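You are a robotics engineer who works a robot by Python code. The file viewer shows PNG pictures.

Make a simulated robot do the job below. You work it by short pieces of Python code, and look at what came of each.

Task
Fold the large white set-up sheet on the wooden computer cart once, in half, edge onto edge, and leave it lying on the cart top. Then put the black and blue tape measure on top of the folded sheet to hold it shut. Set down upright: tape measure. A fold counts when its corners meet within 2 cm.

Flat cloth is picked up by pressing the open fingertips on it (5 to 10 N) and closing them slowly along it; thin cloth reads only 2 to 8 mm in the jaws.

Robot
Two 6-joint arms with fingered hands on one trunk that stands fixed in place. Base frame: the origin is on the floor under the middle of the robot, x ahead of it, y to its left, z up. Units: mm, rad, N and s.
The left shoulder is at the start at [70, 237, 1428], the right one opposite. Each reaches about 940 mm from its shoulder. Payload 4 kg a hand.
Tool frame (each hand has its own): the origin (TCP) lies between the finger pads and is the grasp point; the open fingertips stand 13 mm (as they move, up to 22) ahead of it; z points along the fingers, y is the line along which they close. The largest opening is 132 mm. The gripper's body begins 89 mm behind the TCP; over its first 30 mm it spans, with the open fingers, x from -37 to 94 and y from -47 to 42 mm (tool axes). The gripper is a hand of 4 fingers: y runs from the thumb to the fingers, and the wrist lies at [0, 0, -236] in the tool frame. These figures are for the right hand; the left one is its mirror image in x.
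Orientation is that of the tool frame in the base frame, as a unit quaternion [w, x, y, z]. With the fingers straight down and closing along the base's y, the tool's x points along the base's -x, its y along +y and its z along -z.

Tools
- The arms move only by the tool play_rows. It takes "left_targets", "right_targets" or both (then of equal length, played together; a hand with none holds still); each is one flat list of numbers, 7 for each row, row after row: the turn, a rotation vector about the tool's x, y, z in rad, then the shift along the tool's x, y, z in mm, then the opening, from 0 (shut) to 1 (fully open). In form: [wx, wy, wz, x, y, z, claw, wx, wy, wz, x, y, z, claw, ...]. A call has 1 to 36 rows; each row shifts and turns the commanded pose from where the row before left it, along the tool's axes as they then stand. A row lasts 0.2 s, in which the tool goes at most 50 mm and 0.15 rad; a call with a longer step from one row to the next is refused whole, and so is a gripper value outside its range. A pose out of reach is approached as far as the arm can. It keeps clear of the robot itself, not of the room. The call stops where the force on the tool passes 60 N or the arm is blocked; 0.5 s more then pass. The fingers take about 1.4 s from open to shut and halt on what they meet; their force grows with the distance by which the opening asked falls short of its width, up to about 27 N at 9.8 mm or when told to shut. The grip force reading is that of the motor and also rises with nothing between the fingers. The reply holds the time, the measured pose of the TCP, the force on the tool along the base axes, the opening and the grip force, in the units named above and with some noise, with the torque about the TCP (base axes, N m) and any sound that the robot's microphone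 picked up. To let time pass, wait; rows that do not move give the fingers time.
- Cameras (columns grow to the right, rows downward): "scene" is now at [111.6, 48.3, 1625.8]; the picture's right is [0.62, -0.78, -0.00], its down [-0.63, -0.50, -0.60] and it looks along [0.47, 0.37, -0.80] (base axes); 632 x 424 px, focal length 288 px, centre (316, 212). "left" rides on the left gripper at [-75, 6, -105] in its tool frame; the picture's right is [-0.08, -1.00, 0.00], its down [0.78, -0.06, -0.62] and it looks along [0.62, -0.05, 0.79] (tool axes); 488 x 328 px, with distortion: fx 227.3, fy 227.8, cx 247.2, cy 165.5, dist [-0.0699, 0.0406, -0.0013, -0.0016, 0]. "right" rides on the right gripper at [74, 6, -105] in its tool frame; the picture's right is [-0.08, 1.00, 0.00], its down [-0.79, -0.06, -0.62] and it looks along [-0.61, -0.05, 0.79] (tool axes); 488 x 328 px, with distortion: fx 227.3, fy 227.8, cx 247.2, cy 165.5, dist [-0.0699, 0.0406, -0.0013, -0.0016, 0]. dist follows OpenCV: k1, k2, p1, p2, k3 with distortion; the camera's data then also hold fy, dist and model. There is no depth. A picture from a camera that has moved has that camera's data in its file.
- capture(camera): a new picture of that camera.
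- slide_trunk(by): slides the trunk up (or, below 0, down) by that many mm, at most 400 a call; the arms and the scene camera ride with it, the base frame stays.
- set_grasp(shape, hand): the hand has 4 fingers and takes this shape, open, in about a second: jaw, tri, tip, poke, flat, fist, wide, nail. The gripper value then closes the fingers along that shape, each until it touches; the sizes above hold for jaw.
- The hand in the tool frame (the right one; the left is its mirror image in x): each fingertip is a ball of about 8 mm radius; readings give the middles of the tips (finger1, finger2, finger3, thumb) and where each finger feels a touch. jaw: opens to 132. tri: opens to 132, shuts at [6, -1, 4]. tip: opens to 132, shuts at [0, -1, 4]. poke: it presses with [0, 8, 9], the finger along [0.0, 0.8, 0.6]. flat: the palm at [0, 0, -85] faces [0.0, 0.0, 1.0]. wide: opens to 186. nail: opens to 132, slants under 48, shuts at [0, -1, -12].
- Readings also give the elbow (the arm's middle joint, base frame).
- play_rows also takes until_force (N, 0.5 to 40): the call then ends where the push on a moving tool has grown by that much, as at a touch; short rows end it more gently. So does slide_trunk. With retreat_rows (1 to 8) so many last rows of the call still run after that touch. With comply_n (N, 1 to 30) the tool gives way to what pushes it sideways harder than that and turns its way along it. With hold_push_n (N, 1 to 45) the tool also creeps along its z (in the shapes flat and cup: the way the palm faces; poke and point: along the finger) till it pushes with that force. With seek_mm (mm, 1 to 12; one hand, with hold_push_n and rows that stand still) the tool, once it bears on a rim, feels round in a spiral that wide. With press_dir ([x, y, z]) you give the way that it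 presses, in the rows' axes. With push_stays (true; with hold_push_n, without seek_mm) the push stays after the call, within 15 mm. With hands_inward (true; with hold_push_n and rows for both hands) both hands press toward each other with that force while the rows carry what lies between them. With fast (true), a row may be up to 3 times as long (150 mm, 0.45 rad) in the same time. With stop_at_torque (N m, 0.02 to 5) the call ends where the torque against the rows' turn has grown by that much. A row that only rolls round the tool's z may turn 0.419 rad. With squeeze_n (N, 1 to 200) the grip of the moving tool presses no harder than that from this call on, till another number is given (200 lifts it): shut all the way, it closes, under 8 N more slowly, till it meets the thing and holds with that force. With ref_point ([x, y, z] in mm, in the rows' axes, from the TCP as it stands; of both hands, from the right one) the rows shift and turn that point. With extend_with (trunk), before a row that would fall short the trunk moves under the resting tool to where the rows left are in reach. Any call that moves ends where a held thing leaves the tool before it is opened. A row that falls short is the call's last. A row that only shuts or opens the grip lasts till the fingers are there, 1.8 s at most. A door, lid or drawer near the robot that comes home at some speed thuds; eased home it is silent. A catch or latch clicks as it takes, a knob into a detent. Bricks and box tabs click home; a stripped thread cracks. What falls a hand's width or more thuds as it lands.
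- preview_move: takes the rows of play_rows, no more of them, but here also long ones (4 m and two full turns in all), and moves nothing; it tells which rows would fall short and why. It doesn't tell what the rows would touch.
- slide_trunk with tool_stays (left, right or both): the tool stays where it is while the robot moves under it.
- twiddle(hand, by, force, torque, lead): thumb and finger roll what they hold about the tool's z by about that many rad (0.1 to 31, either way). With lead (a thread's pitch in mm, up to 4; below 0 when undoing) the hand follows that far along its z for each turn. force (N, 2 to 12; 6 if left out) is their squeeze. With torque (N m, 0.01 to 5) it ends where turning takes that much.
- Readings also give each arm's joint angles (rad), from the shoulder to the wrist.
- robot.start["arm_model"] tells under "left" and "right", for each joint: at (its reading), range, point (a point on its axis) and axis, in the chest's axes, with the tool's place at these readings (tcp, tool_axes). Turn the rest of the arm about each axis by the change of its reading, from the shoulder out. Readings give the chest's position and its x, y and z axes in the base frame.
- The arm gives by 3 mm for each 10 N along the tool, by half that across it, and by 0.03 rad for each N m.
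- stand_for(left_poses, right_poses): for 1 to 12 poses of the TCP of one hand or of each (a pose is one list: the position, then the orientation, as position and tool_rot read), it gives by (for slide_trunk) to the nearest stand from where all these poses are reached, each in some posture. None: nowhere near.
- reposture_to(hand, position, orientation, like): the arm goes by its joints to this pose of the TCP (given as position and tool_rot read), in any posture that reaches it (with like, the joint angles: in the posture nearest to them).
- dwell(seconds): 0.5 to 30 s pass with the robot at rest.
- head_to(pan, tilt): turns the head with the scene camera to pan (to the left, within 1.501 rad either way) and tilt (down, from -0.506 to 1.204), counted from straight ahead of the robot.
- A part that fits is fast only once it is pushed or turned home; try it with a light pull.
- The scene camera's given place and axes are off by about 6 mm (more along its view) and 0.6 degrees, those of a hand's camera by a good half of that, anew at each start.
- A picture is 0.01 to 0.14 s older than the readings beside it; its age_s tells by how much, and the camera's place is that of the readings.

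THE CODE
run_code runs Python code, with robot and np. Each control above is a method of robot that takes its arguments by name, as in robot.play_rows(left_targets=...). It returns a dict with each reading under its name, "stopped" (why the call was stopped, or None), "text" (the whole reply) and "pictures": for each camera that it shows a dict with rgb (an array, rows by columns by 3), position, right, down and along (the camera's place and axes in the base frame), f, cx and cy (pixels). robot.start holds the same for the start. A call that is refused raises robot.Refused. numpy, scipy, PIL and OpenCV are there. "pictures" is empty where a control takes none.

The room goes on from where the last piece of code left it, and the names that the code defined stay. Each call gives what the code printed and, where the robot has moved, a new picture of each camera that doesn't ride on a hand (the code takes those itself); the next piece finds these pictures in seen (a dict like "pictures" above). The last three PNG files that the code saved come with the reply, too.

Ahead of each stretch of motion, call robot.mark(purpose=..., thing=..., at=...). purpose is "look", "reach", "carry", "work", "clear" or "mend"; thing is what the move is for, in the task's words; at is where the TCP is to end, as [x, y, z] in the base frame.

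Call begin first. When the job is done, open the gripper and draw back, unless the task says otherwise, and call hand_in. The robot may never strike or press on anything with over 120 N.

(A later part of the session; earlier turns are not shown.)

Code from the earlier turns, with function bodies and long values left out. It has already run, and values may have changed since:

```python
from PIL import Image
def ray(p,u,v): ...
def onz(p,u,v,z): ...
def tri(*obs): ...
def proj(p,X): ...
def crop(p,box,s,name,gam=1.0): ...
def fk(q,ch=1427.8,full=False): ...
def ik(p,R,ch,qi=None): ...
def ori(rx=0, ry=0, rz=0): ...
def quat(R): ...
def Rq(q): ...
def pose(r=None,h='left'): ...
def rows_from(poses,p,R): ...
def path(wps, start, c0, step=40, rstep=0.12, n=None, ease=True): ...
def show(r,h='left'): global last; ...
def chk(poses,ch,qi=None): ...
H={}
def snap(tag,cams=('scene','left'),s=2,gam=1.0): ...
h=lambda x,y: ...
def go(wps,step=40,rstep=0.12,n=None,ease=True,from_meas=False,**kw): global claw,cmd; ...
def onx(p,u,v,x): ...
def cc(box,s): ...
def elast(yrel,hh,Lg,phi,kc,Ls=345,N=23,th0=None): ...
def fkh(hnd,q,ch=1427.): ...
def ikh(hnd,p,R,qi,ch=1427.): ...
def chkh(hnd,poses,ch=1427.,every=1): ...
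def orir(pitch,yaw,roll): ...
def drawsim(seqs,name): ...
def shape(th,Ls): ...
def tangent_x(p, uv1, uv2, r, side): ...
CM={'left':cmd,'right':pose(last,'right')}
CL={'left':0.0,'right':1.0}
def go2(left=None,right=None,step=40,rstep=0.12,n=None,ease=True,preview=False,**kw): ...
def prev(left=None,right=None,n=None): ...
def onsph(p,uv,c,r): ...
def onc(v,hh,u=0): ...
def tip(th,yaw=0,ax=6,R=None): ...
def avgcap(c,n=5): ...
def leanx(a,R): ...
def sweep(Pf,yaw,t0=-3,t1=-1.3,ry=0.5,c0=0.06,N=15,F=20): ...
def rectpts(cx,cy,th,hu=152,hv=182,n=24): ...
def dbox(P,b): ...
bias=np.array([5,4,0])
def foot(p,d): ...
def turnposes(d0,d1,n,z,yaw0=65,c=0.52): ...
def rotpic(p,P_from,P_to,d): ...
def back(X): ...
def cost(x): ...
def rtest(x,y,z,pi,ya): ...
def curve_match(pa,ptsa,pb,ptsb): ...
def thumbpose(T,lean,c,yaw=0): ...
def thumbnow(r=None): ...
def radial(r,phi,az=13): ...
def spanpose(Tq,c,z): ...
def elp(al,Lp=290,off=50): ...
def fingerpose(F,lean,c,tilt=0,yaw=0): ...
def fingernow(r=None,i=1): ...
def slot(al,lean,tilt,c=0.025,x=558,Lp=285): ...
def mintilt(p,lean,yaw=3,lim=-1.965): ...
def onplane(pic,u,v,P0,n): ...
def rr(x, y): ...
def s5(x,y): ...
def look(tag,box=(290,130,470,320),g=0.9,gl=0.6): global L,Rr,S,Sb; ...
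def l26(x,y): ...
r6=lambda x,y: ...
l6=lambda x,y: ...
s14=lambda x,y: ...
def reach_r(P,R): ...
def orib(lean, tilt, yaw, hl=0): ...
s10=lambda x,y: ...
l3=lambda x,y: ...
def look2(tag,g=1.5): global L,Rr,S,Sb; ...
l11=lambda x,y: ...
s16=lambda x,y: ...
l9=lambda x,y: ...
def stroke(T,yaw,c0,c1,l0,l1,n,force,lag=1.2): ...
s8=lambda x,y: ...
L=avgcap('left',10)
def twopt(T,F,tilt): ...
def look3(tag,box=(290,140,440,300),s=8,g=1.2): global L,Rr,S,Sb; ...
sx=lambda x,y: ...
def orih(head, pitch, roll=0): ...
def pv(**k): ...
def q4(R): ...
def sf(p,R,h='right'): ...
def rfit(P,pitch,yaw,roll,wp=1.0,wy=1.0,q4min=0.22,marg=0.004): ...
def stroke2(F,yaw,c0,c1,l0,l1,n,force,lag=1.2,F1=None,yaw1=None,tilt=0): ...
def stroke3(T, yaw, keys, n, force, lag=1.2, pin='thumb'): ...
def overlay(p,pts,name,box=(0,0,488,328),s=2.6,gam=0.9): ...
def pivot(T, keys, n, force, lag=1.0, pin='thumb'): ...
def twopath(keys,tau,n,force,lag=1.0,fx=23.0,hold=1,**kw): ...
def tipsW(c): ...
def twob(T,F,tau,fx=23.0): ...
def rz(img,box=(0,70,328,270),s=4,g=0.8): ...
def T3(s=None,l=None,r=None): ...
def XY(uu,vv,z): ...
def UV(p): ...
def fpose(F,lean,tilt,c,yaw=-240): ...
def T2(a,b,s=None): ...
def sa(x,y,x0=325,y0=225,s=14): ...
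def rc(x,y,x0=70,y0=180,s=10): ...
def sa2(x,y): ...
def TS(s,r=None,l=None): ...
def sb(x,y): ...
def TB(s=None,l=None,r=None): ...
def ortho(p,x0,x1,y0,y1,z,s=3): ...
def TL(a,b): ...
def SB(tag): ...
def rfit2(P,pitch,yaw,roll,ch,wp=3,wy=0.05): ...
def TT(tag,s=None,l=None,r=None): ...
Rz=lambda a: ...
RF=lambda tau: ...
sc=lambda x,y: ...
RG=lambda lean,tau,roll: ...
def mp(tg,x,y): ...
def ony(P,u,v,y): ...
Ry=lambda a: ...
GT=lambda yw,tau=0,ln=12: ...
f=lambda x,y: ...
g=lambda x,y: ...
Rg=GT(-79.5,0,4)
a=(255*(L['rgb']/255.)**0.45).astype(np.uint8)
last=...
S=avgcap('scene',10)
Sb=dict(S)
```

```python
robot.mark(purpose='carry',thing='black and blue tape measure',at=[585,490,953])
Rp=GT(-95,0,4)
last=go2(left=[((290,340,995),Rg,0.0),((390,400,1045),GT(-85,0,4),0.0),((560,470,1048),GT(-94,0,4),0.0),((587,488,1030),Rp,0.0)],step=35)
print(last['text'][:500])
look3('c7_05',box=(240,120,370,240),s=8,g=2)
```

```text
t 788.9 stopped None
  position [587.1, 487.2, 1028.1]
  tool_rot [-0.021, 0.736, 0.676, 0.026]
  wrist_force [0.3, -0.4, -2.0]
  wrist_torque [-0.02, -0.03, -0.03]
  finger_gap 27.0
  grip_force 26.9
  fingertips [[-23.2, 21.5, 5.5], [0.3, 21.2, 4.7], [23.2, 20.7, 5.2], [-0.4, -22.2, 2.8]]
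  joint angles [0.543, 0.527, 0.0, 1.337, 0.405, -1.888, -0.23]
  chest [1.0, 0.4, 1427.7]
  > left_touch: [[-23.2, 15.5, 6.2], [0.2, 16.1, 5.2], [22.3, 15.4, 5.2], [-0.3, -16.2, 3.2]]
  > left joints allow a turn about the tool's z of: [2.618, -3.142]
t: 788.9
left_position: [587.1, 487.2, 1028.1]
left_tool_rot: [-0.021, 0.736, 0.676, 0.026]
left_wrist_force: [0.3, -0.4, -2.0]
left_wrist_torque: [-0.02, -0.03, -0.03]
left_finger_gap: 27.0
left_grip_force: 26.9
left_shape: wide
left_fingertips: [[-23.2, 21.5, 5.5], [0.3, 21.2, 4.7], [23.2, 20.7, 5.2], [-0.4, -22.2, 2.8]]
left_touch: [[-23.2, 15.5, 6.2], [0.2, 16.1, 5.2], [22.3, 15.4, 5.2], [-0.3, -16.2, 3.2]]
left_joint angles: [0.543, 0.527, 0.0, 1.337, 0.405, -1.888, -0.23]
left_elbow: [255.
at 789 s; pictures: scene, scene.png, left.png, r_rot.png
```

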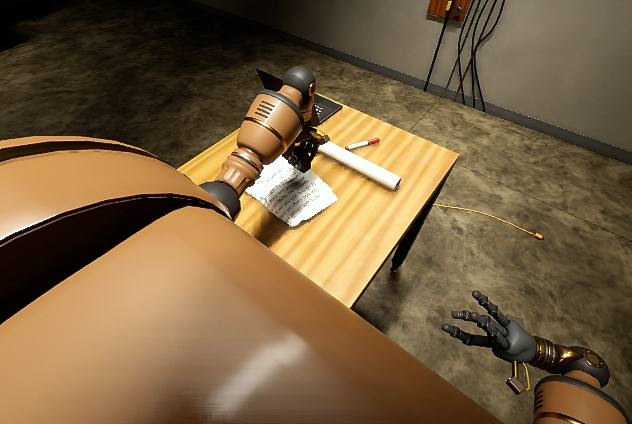

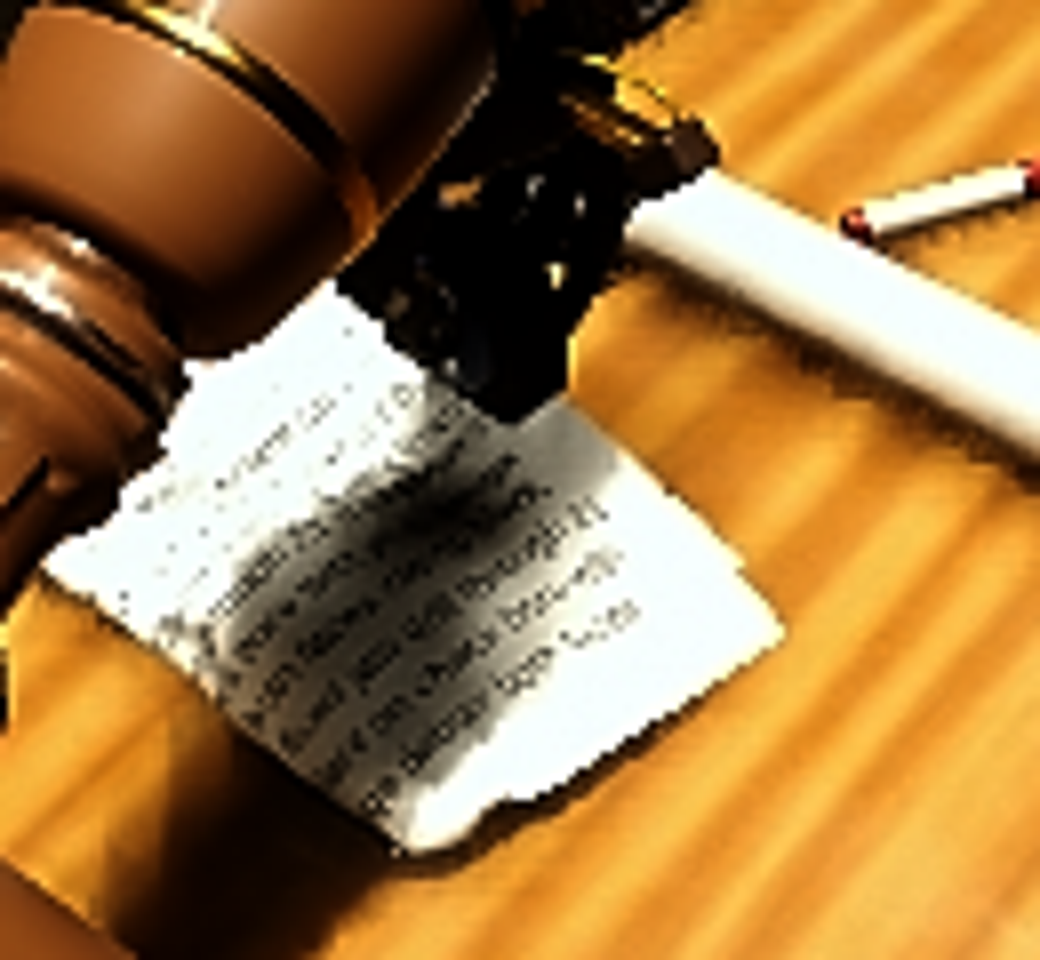

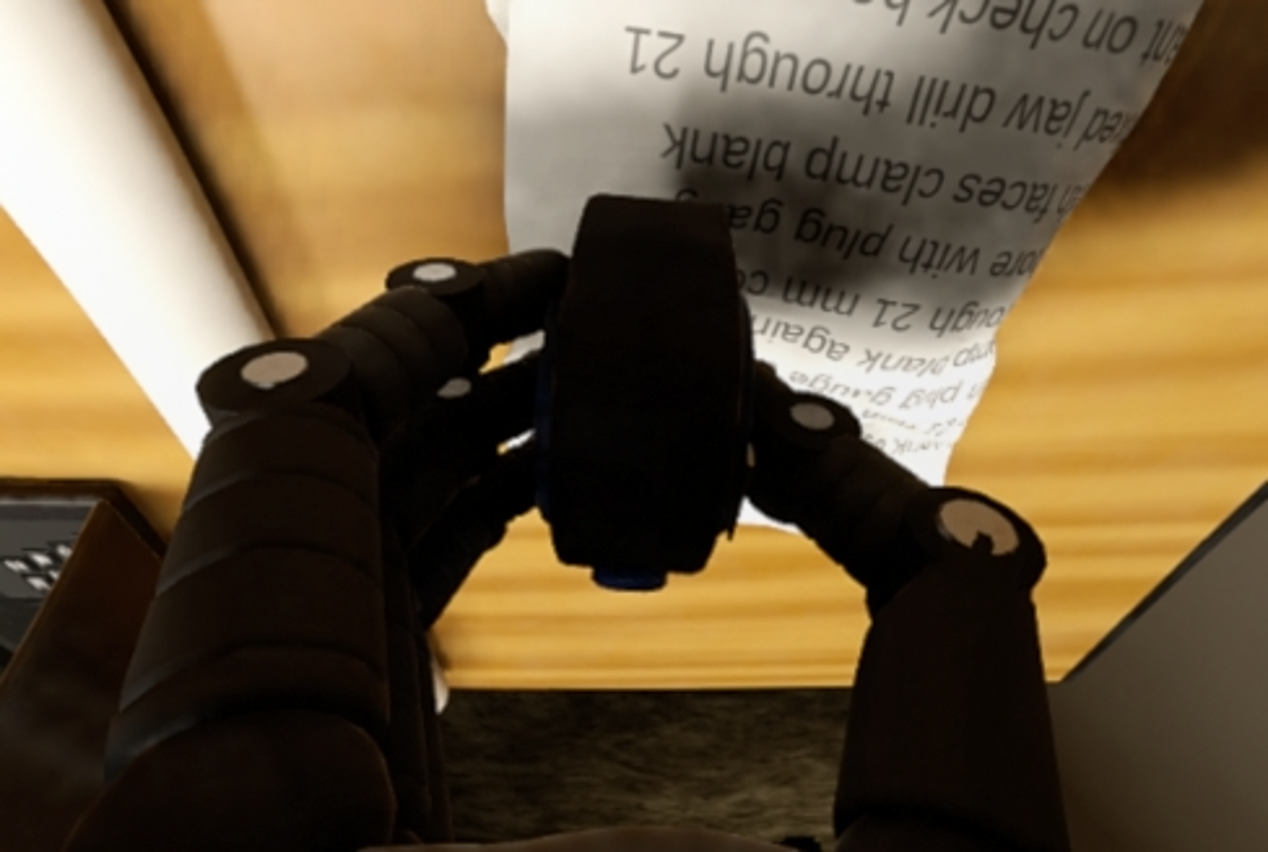

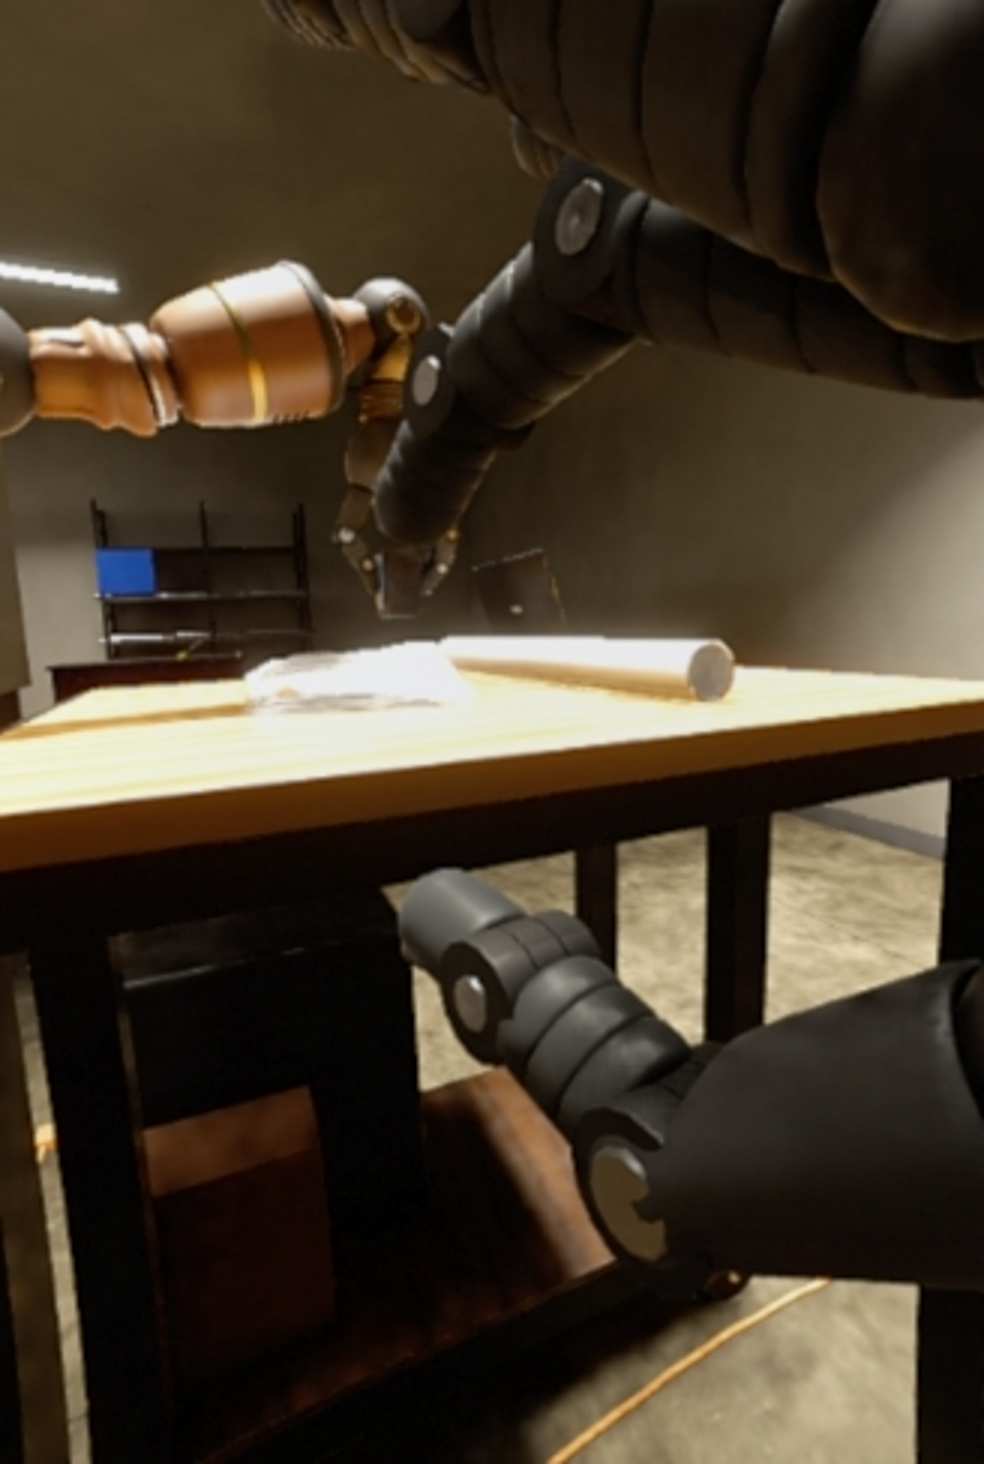

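```python
last=go2(left=[((588,488,985),Rp,0.0)],n=5)
last=go2(left=[((588,488,950),Rp,0.0)],n=9,ease=False,until_force=4)
CM['left']=(pose(last,'left')[0],Rp)
look3('c7_06',box=(240,120,370,240),s=8,g=2)
```

```text
t 790.4 stopped None
  position [587.6, 488.5, 983.5]
  tool_rot [-0.021, 0.737, 0.675, 0.026]
  wrist_force [-0.8, -0.5, -3.0]
  wrist_torque [0.04, 0.0, 0.01]
  finger_gap 27.3
  grip_force 26.8
  fingertips [[-23.2, 21.5, 5.5], [0.3, 21.2, 4.7], [23.2, 20.7, 5.2], [-0.4, -22.2, 2.8]]
  joint angles [0.517, 0.497, 0.0, 1.251, 0.375, -1.782, -0.257]
  chest [0.0, 0.2, 1427.7]
  > left_touch: [[-23.1, 15.9, 5.2], [-0.7, 16.0, 5.2], [23.3, 15.7, 5.1], [-0.5, -16.4, 2.8]]
  > left joints allow a turn about the tool's z of: [2.618, -3.142]
t 793.1 stopped stopped in row 9 (left hand): the force on the tool changed by as much as was asked; the commanded pose now lies on the row's line, as far along as the tool got
  position [589.0, 487.2, 953.7]
  tool_rot [-0.022, 0.737, 0.675, 0.025]
  wrist_force [-0.8, 0.4, -0.1]
  wrist_torque [0.06, 0.03, 0.04]
  finger_gap 27.3
  grip_force 26.7
  fingertips [[-23.2, 21.5, 5.5], [0.3, 21.2, 4.7], [23.2, 20.7, 5.2], [-0.4, -22.2, 2.8]]
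  joint angles [0.501, 0.478, 0.0, 1.196, 0.356, -1.712, -0.267]
  chest [1.8, 0.1, 1427.7]
  > left_touch: [[-22.2, 15.6, 4.6], [0.4, 16.2, 4.5], [23.8, 15.8, 4.9], [0.2, -15.6, 2.7]]
  > left joints allow a turn about the tool's z of: [2.618, -3.142]
  > stopped in row 9 (left hand): the force on the tool changed by as much as was asked; the commanded pose now lies on the row's line, as far along as the tool got
at 793 s; pictures: scene, scene.png, left.png, r_rot.png
```

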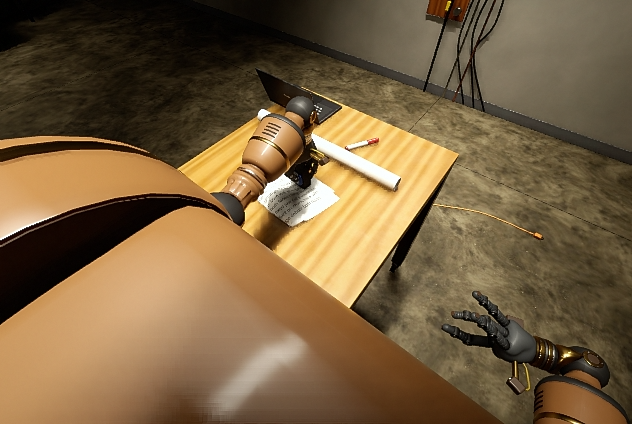

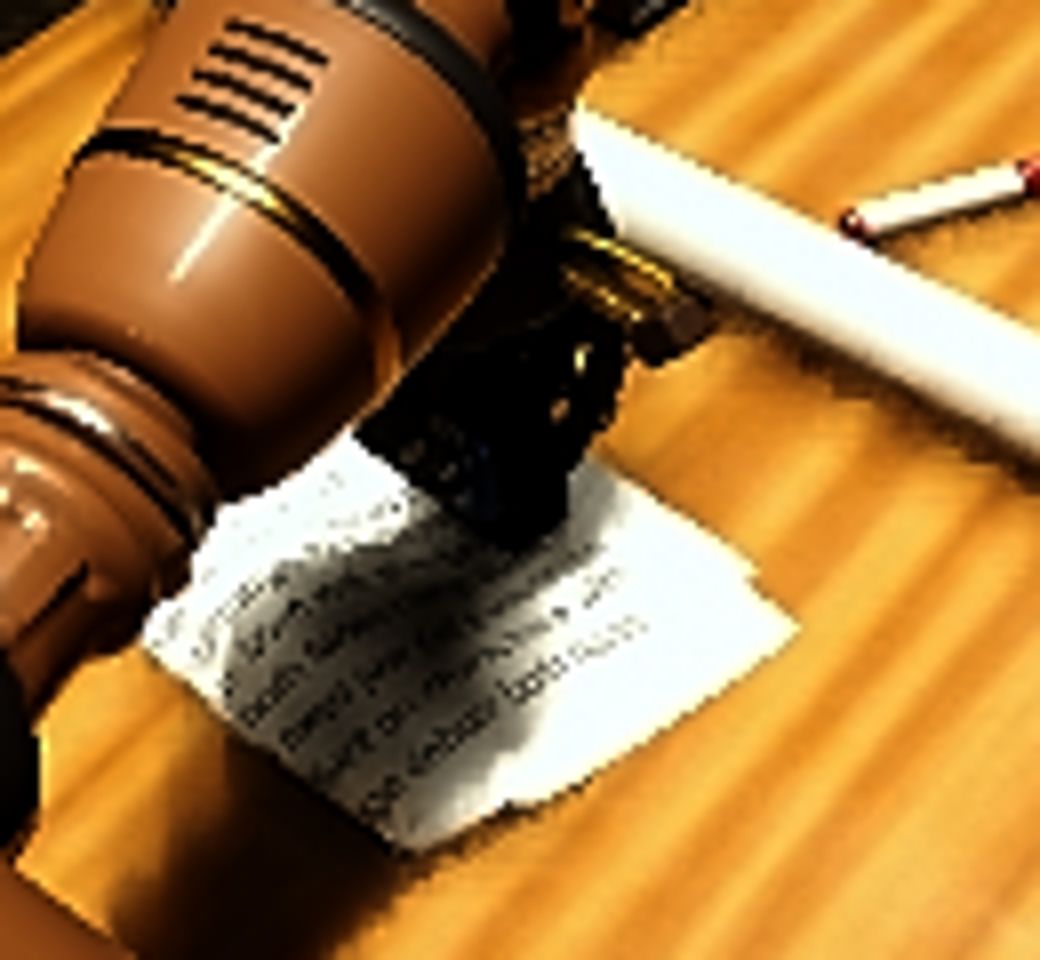

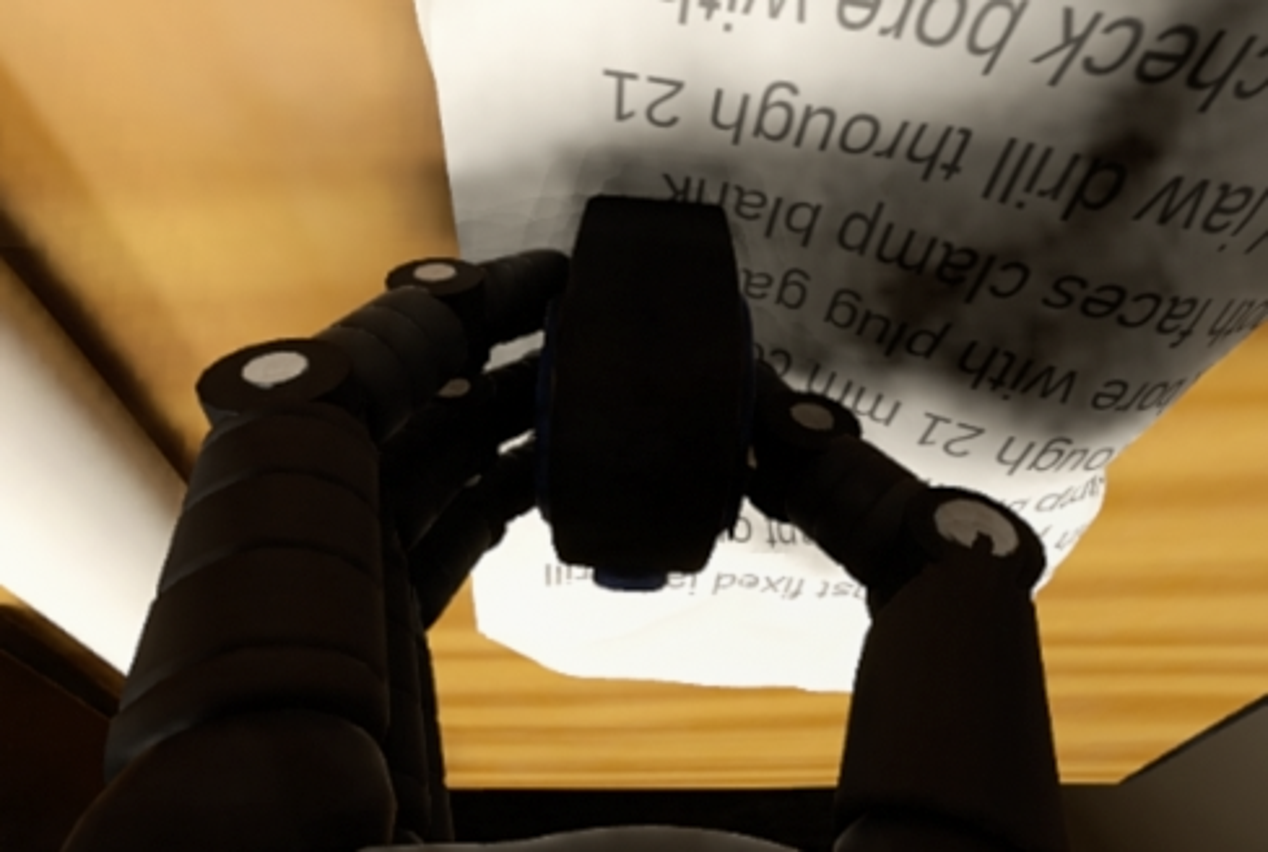

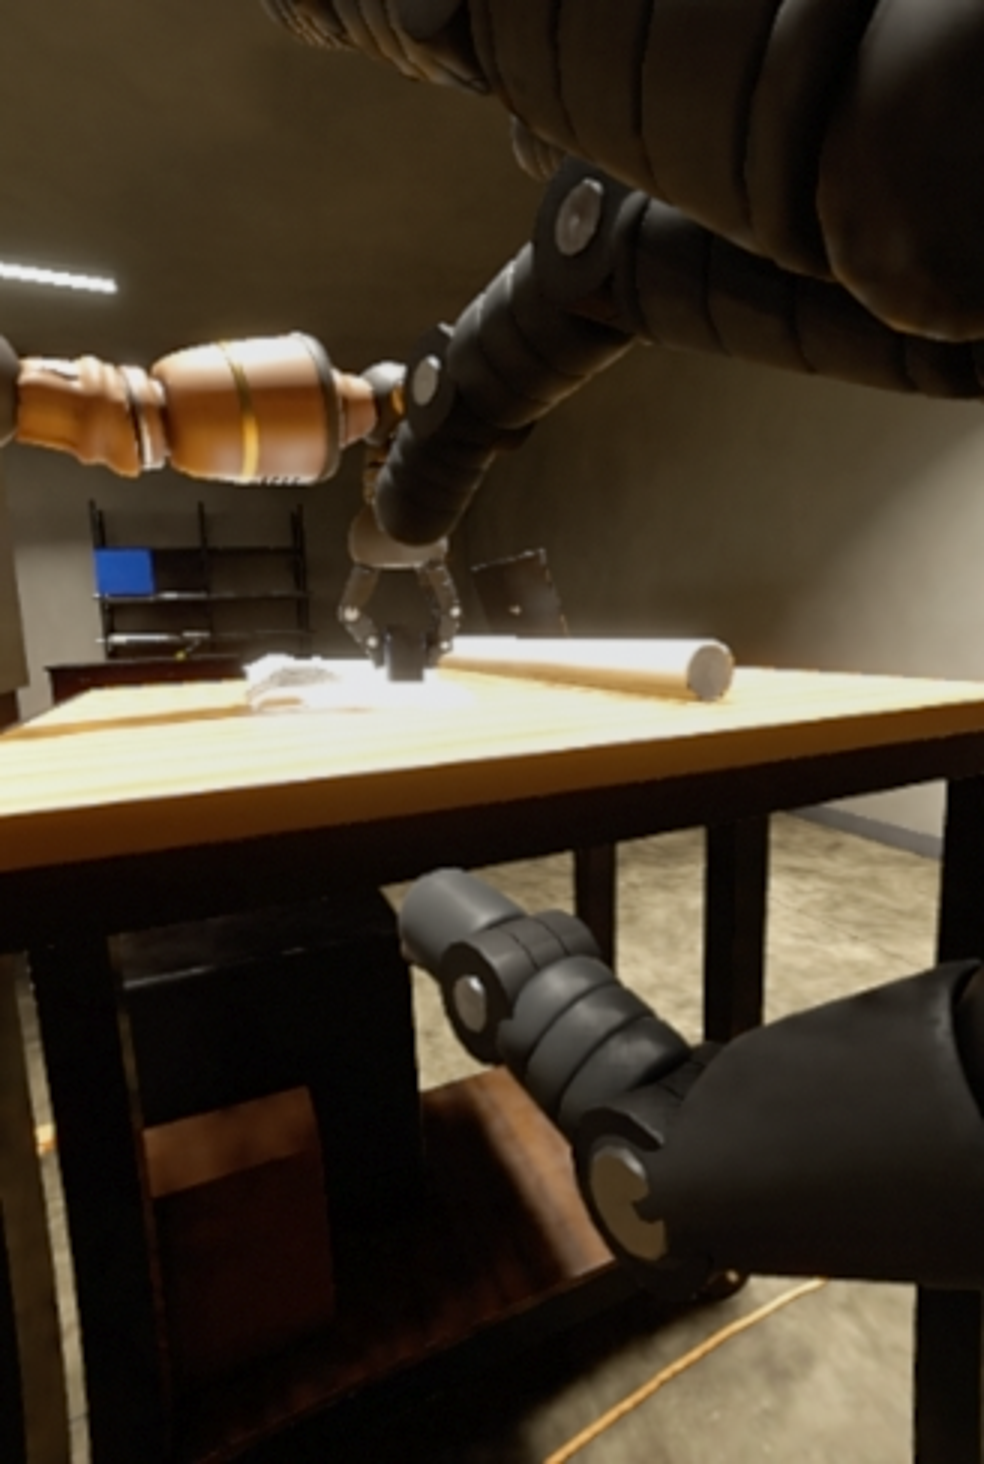

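```python
def farview(tag,box=(315,175,350,210),s=24):
    S=avgcap('scene',12);H[tag+'s']=S
    a=S['rgb'].astype(float)
    b=np.clip((a[...,2]-60)/(255-60),0,1)
    im=Image.fromarray((255*b).astype(np.uint8)).crop(box).resize(((box[2]-box[0])*s,(box[3]-box[1])*s),Image.BICUBIC);im.save('scene.png')
    return S
S=farview('c7_07');Sb=SB('c7_07')
L=avgcap('left',6);H['c7_07l']=L
crop(L,(150,200,350,300),6,'left.png',4)
o=ortho(Sb,400,700,300,700,917,2.5)
Image.fromarray(o).save('r_rot.png')
```

```text
at 793 s; pictures: scene.png, left.png, r_rot.png
```

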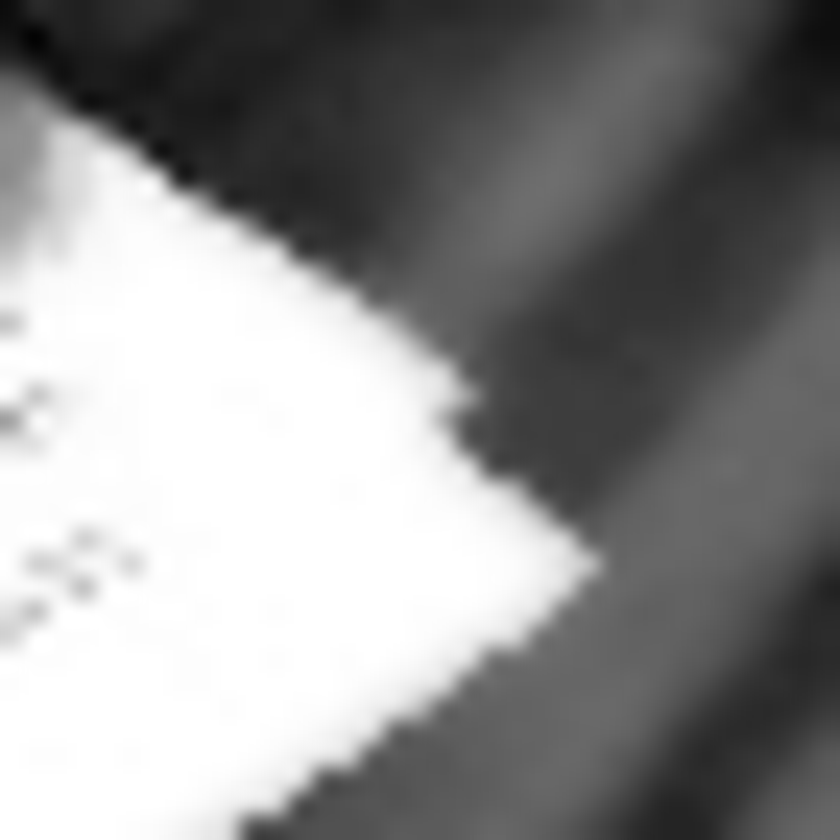

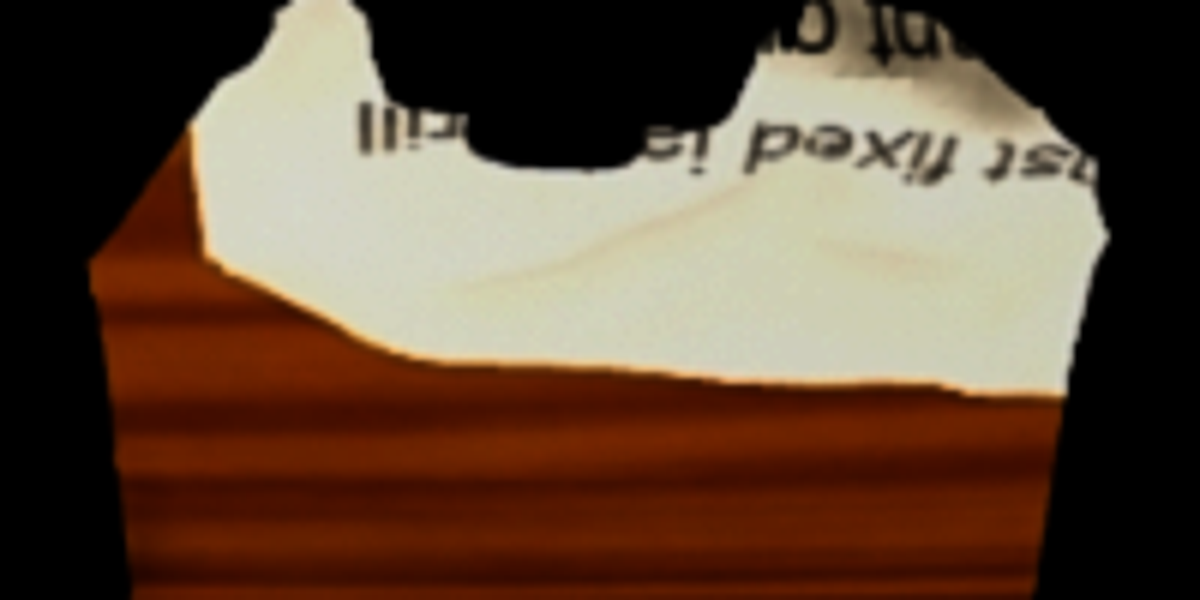

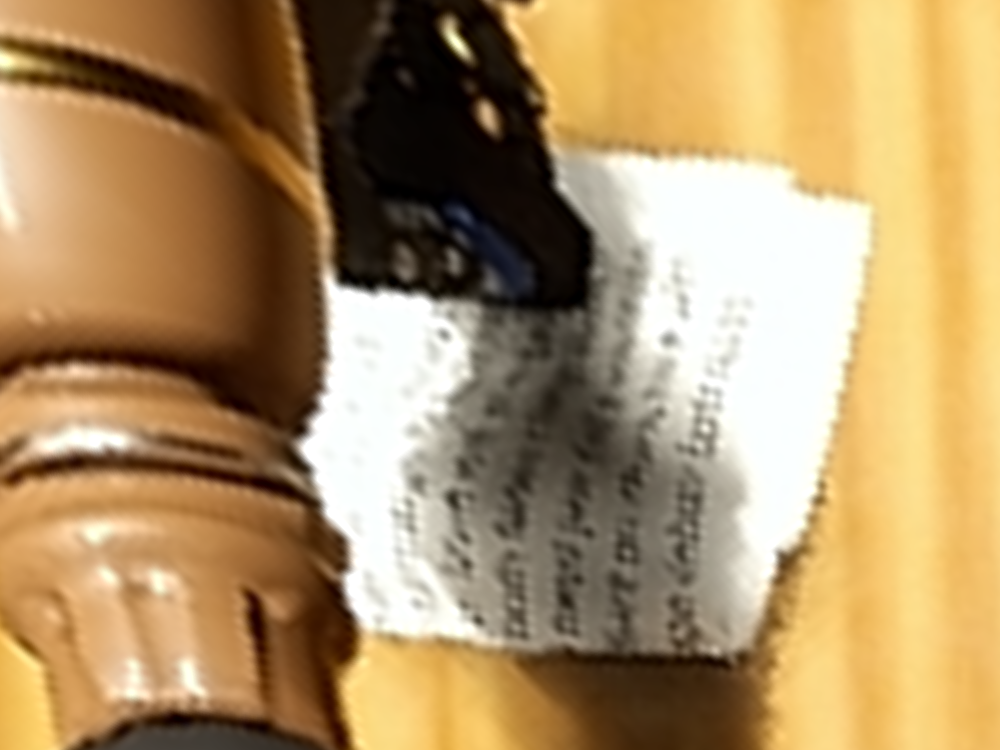

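```python
def fz(tag,u,v,z=917,box=(315,175),s=24):
    return onz(SB(tag),box[0]+u/s-0.5,box[1]+v/s-0.5,z)
b=fz('c7_07',606,563);a=fz('c7_07',484,398);print(b,a,a-b,np.linalg.norm(a-b))
print(onz(L,150+205/6-.5,200+257/6-.5,917))
```

```text
[618.23 351.3  917.  ] [631.82 381.33 917.  ] [13.59 30.03  0.  ] 32.95685113388829
[665.53 648.58 917.  ]
at 793 s; pictures: none, as the robot has not moved
```

```python
robot.mark(purpose='work',thing='set-up sheet (line up its corners with the tape measure on it)',at=[595,503,952])
p0=pose(last,'left')[0];CM['left']=(p0,Rp)
d=Rp.T@np.array([6,16,0.]);d[2]=0
n=8
rows=[0,0,0,0,0,0,0.]*3+[0,0,0,d[0]/n,d[1]/n,0,0.]*n+[0,0,0,0,0,0,0.]*2
last=robot.play_rows(left_targets=rows,hold_push_n=8,push_stays=True);show(last,'left')
CM['left']=pose(last,'left')
print(last['text'][:400])
S=farview('c7_08');Sb=SB('c7_08')
L=avgcap('left',4);H['c7_08l']=L
crop(L,(0,0,488,328),2.6,'left.png',1.2)
Image.fromarray(ortho(Sb,400,700,300,700,917,2.5)).save('r_rot.png')
```

```text
t 796.1 stopped None
  position [594.1, 503.6, 951.5]
  tool_rot [-0.02, 0.737, 0.676, 0.027]
  wrist_force [-0.6, -0.7, 4.3]
  wrist_torque [0.04, -0.02, -0.01]
  finger_gap 27.3
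  grip_force 27.0
  fingertips [[-23.2, 21.5, 5.5], [0.3, 21.2, 4.7], [23.2, 20.7, 5.2], [-0.4, -22.2, 2.8]]
  joint angles [0.539, 0.489, 0.0, 1.115, 0.356, -1.674, -0.304]
  chest [-0.2, -0.3, 1427.8]
  > left_touch: [[-23.3, 15.9, 5.3], [0.2, 16.3, 5.2], [22.9, 16.3, 5.1], [0.1, -16.1, 2.9]]
  > left joints allow a turn about the tool's z of: [2.618, -3.316]
t: 796.1
left_position: [594.1, 503.6, 951.5]
left_tool_rot: [-0.02, 0.737, 0.676, 0.027]
left_wrist_force: [-0.6, -0.7, 4.3]
left_mean force: [-1.21, -1.45, 4.49]
left_still pressing with: 8
left_wrist_torque: [0.04, -0.02, -0.01]
left_finger_gap: 27.3
left_grip_force: 27.0
left_shape: wide
left_fingertips: [[-23.2, 21.5, 5.5], [0.3, 21.2, 4.7], [23.2, 20.7, 5.2], [-0.4, -22.2, 2.8]]
left_touch:
at 796 s; pictures: scene, scene.png, left.png, r_rot.png
```

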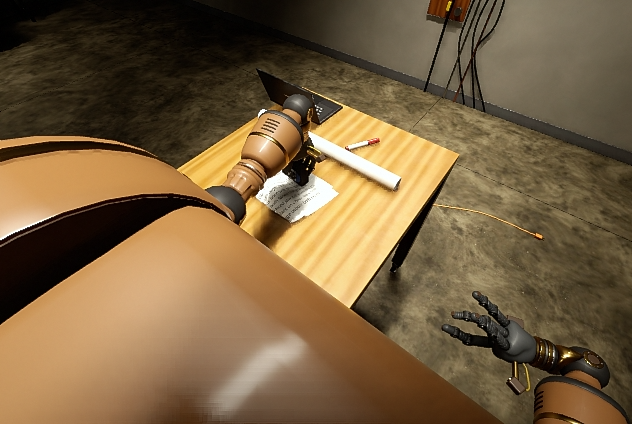

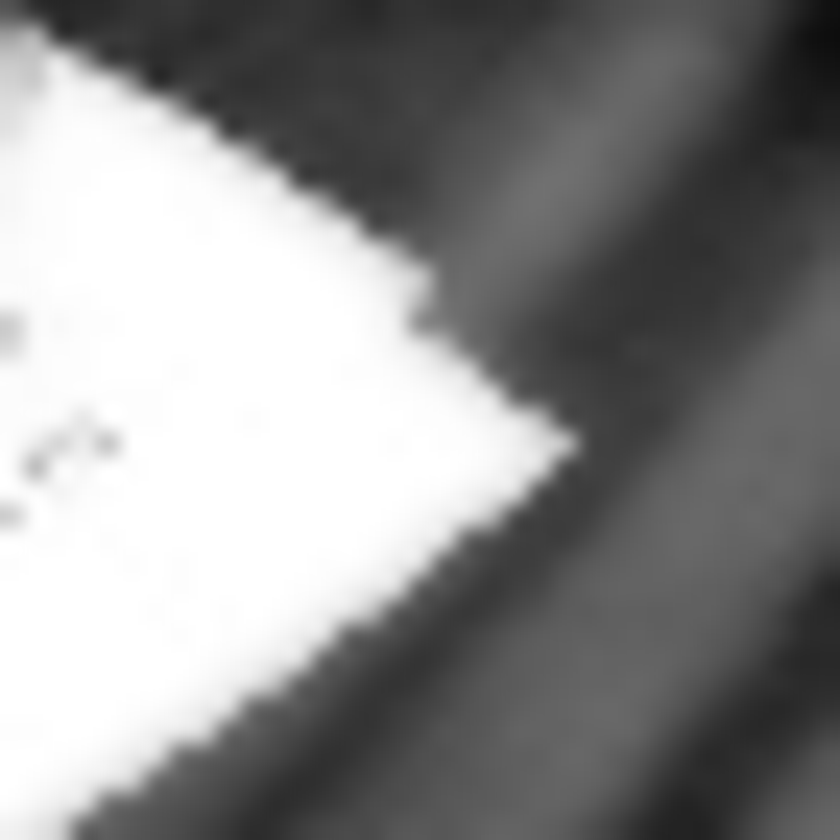

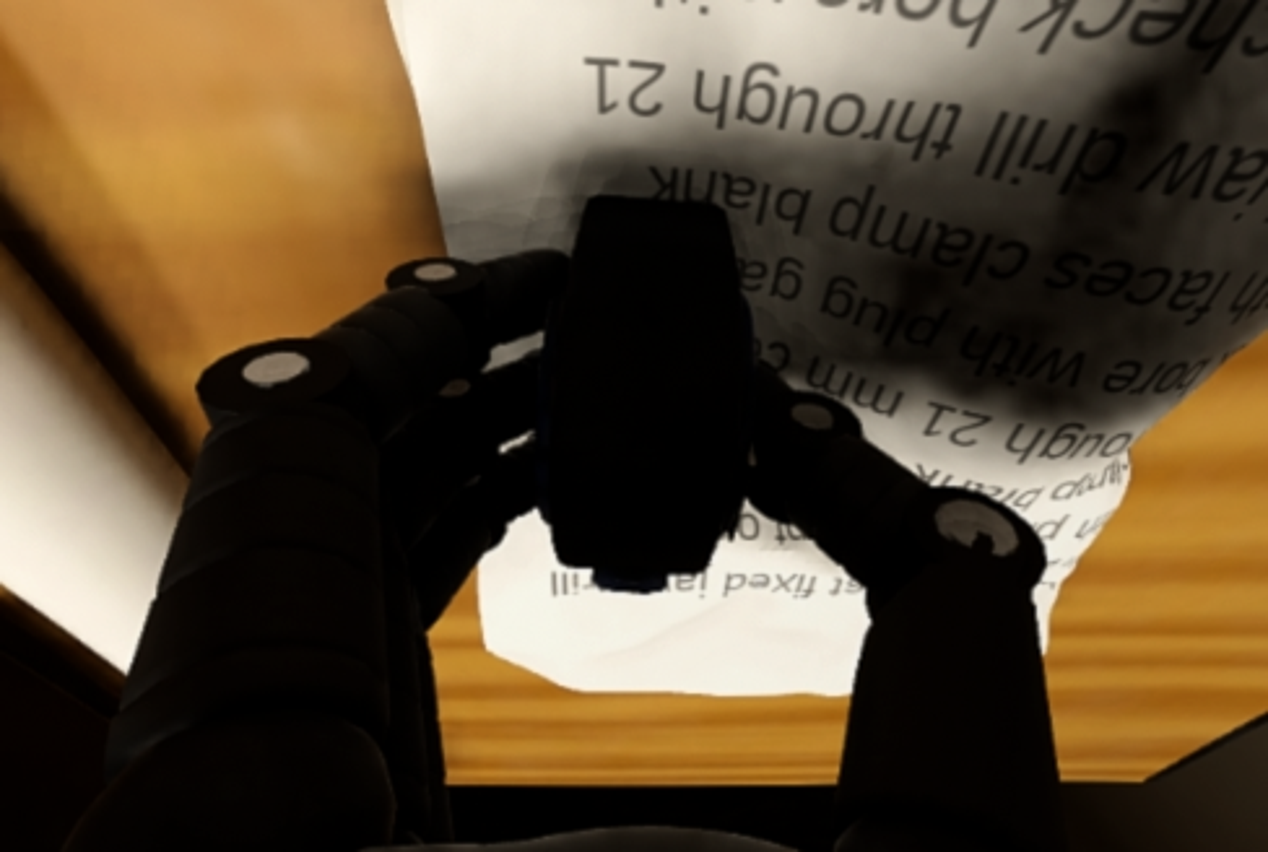

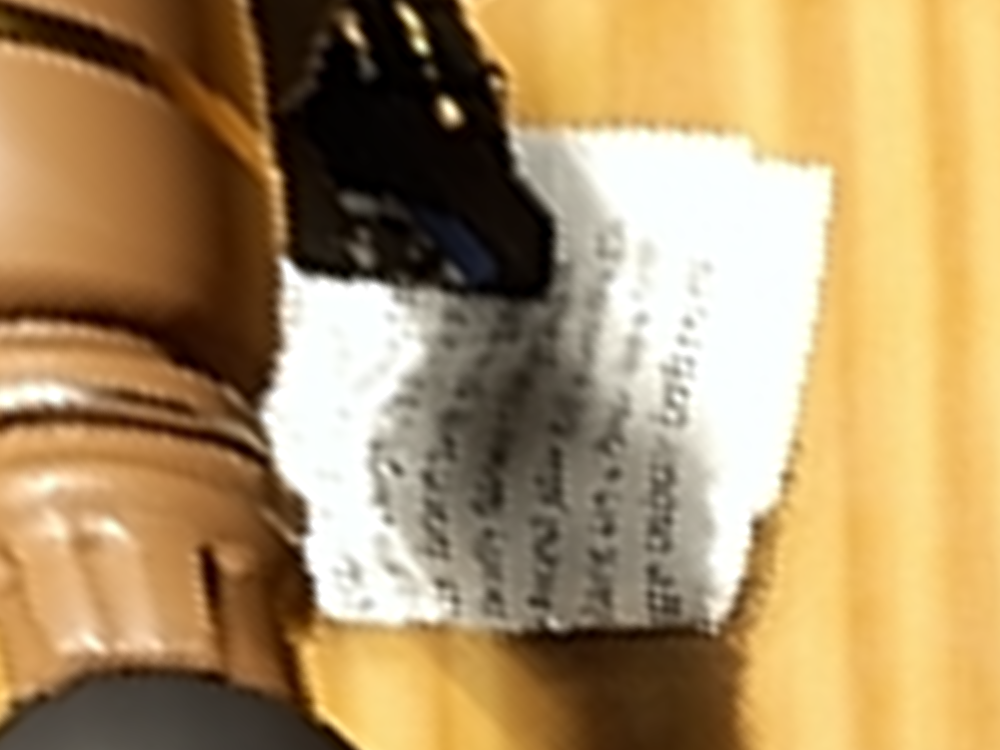

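```python
L=avgcap('left',16);H['c7_09l']=L
a=L['rgb'].astype(float).mean(2)
def stretch(a,box,s,lo,hi,fn):
    b=np.clip((a-lo)/(hi-lo),0,1)
    Image.fromarray((255*b).astype(np.uint8)).crop(box).resize((int((box[2]-box[0])*s),int((box[3]-box[1])*s)),Image.BICUBIC).save(fn)
print(np.percentile(a[230:262,190:320],[5,25,50,75,95]))
stretch(a,(170,190,340,280),7.5,225,252,'left.png')
o=ortho(L,440,720,450,720,918,4).astype(float).mean(2)
stretch(o,(0,0,o.shape[1],o.shape[0]),1,150,255,'scene.png')
b=fz('c7_08',583,440);a_=fz('c7_08',436,272);print(b,a_,a_-b,np.linalg.norm(a_-b))
```

```text
[232.67 236.   237.67 239.33 240.67]
[633.8  367.35 917.  ] [646.14 401.18 917.  ] [12.34 33.83 -0.  ] 36.01056878685689
at 796 s; pictures: left.png, scene.png
```

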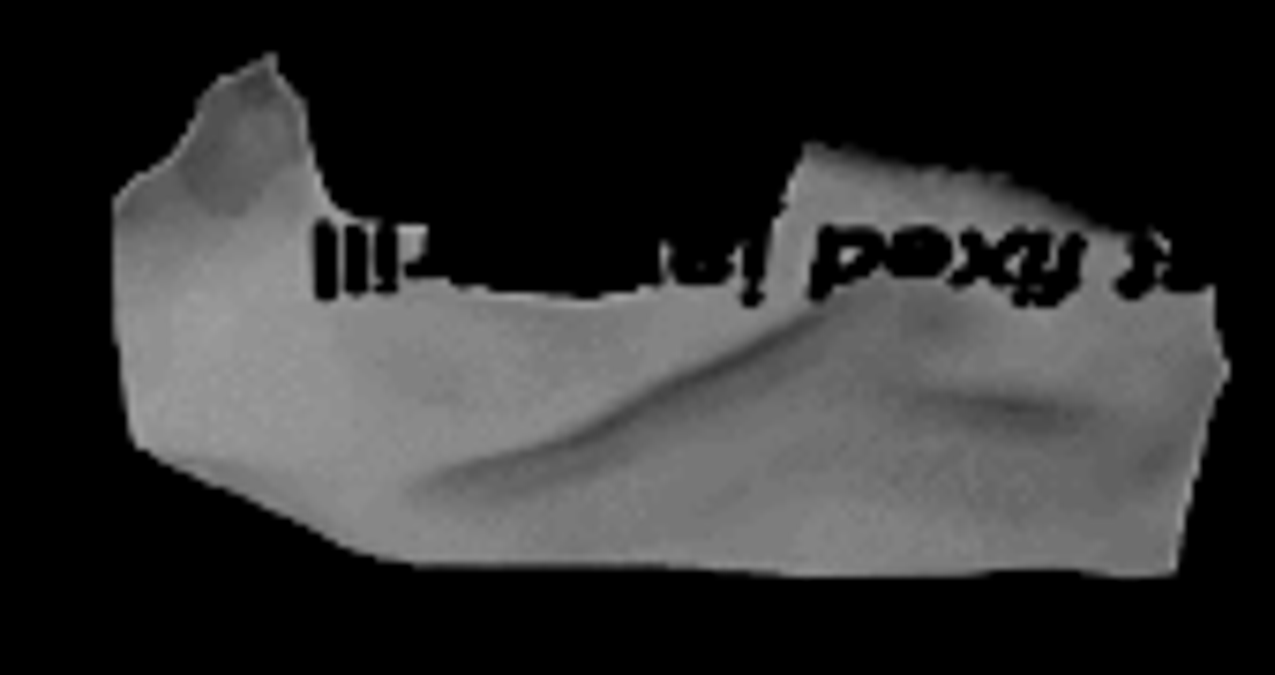

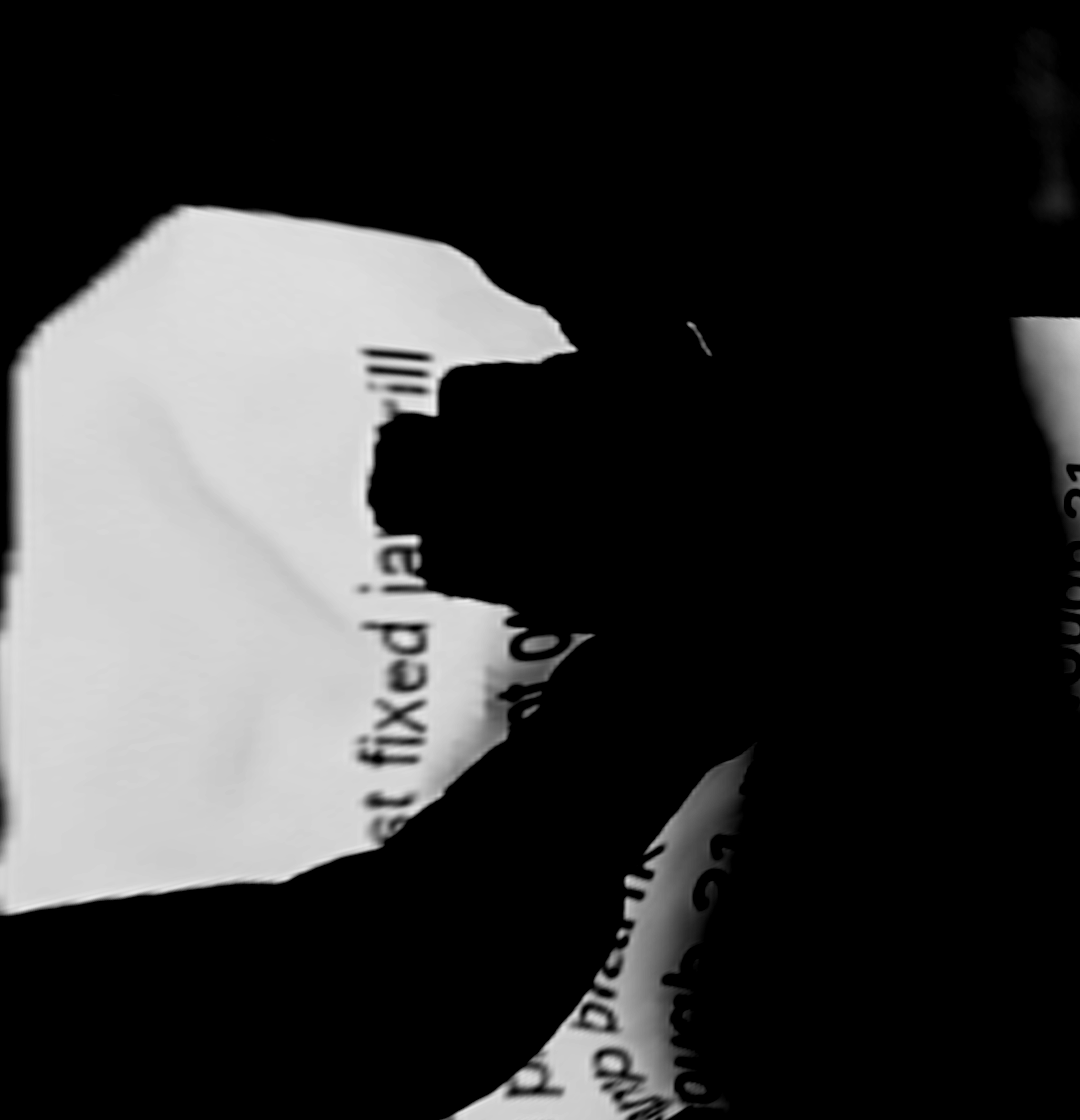

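```python
robot.mark(purpose='carry',thing='black and blue tape measure',at=[603,438,953])
p0=pose(last,'left')[0];CM['left']=(p0,Rp)
last=go2(left=[((p0[0],p0[1],995),Rp,0.0),((596,490,1016),Rp,0.0),((602,450,1014),Rp,0.0),((603,438,992),Rp,0.0)],n=12)
S=farview('c7_10');Sb=SB('c7_10')
L=avgcap('left',3);H['c7_10l']=L
crop(L,(0,0,488,328),2.6,'left.png',1.2)
Image.fromarray(ortho(Sb,400,700,300,700,917,2.5)).save('r_rot.png')
```

```text
t 798.9 stopped None
  position [602.6, 439.7, 986.6]
  tool_rot [-0.02, 0.736, 0.676, 0.026]
  wrist_force [0.9, -0.4, -2.0]
  wrist_torque [0.03, -0.02, -0.04]
  finger_gap 27.8
  grip_force 26.9
  fingertips [[-23.8, 20.7, 4.6], [0.3, 21.2, 4.7], [23.2, 20.7, 5.2], [0.0, -23.1, 2.8]]
  joint angles [0.539, 0.398, 0.0, 1.288, 0.286, -1.829, -0.215]
  chest [2.6, 0.2, 1427.9]
  > left_touch: [[-22.2, 15.3, 3.8], [-0.4, 15.7, 5.1], [22.6, 15.4, 4.6], [0.0, -15.8, 2.6]]
  > left joints allow a turn about the tool's z of: [2.793, -3.142]
at 799 s; pictures: scene, scene.png, left.png, r_rot.png
```

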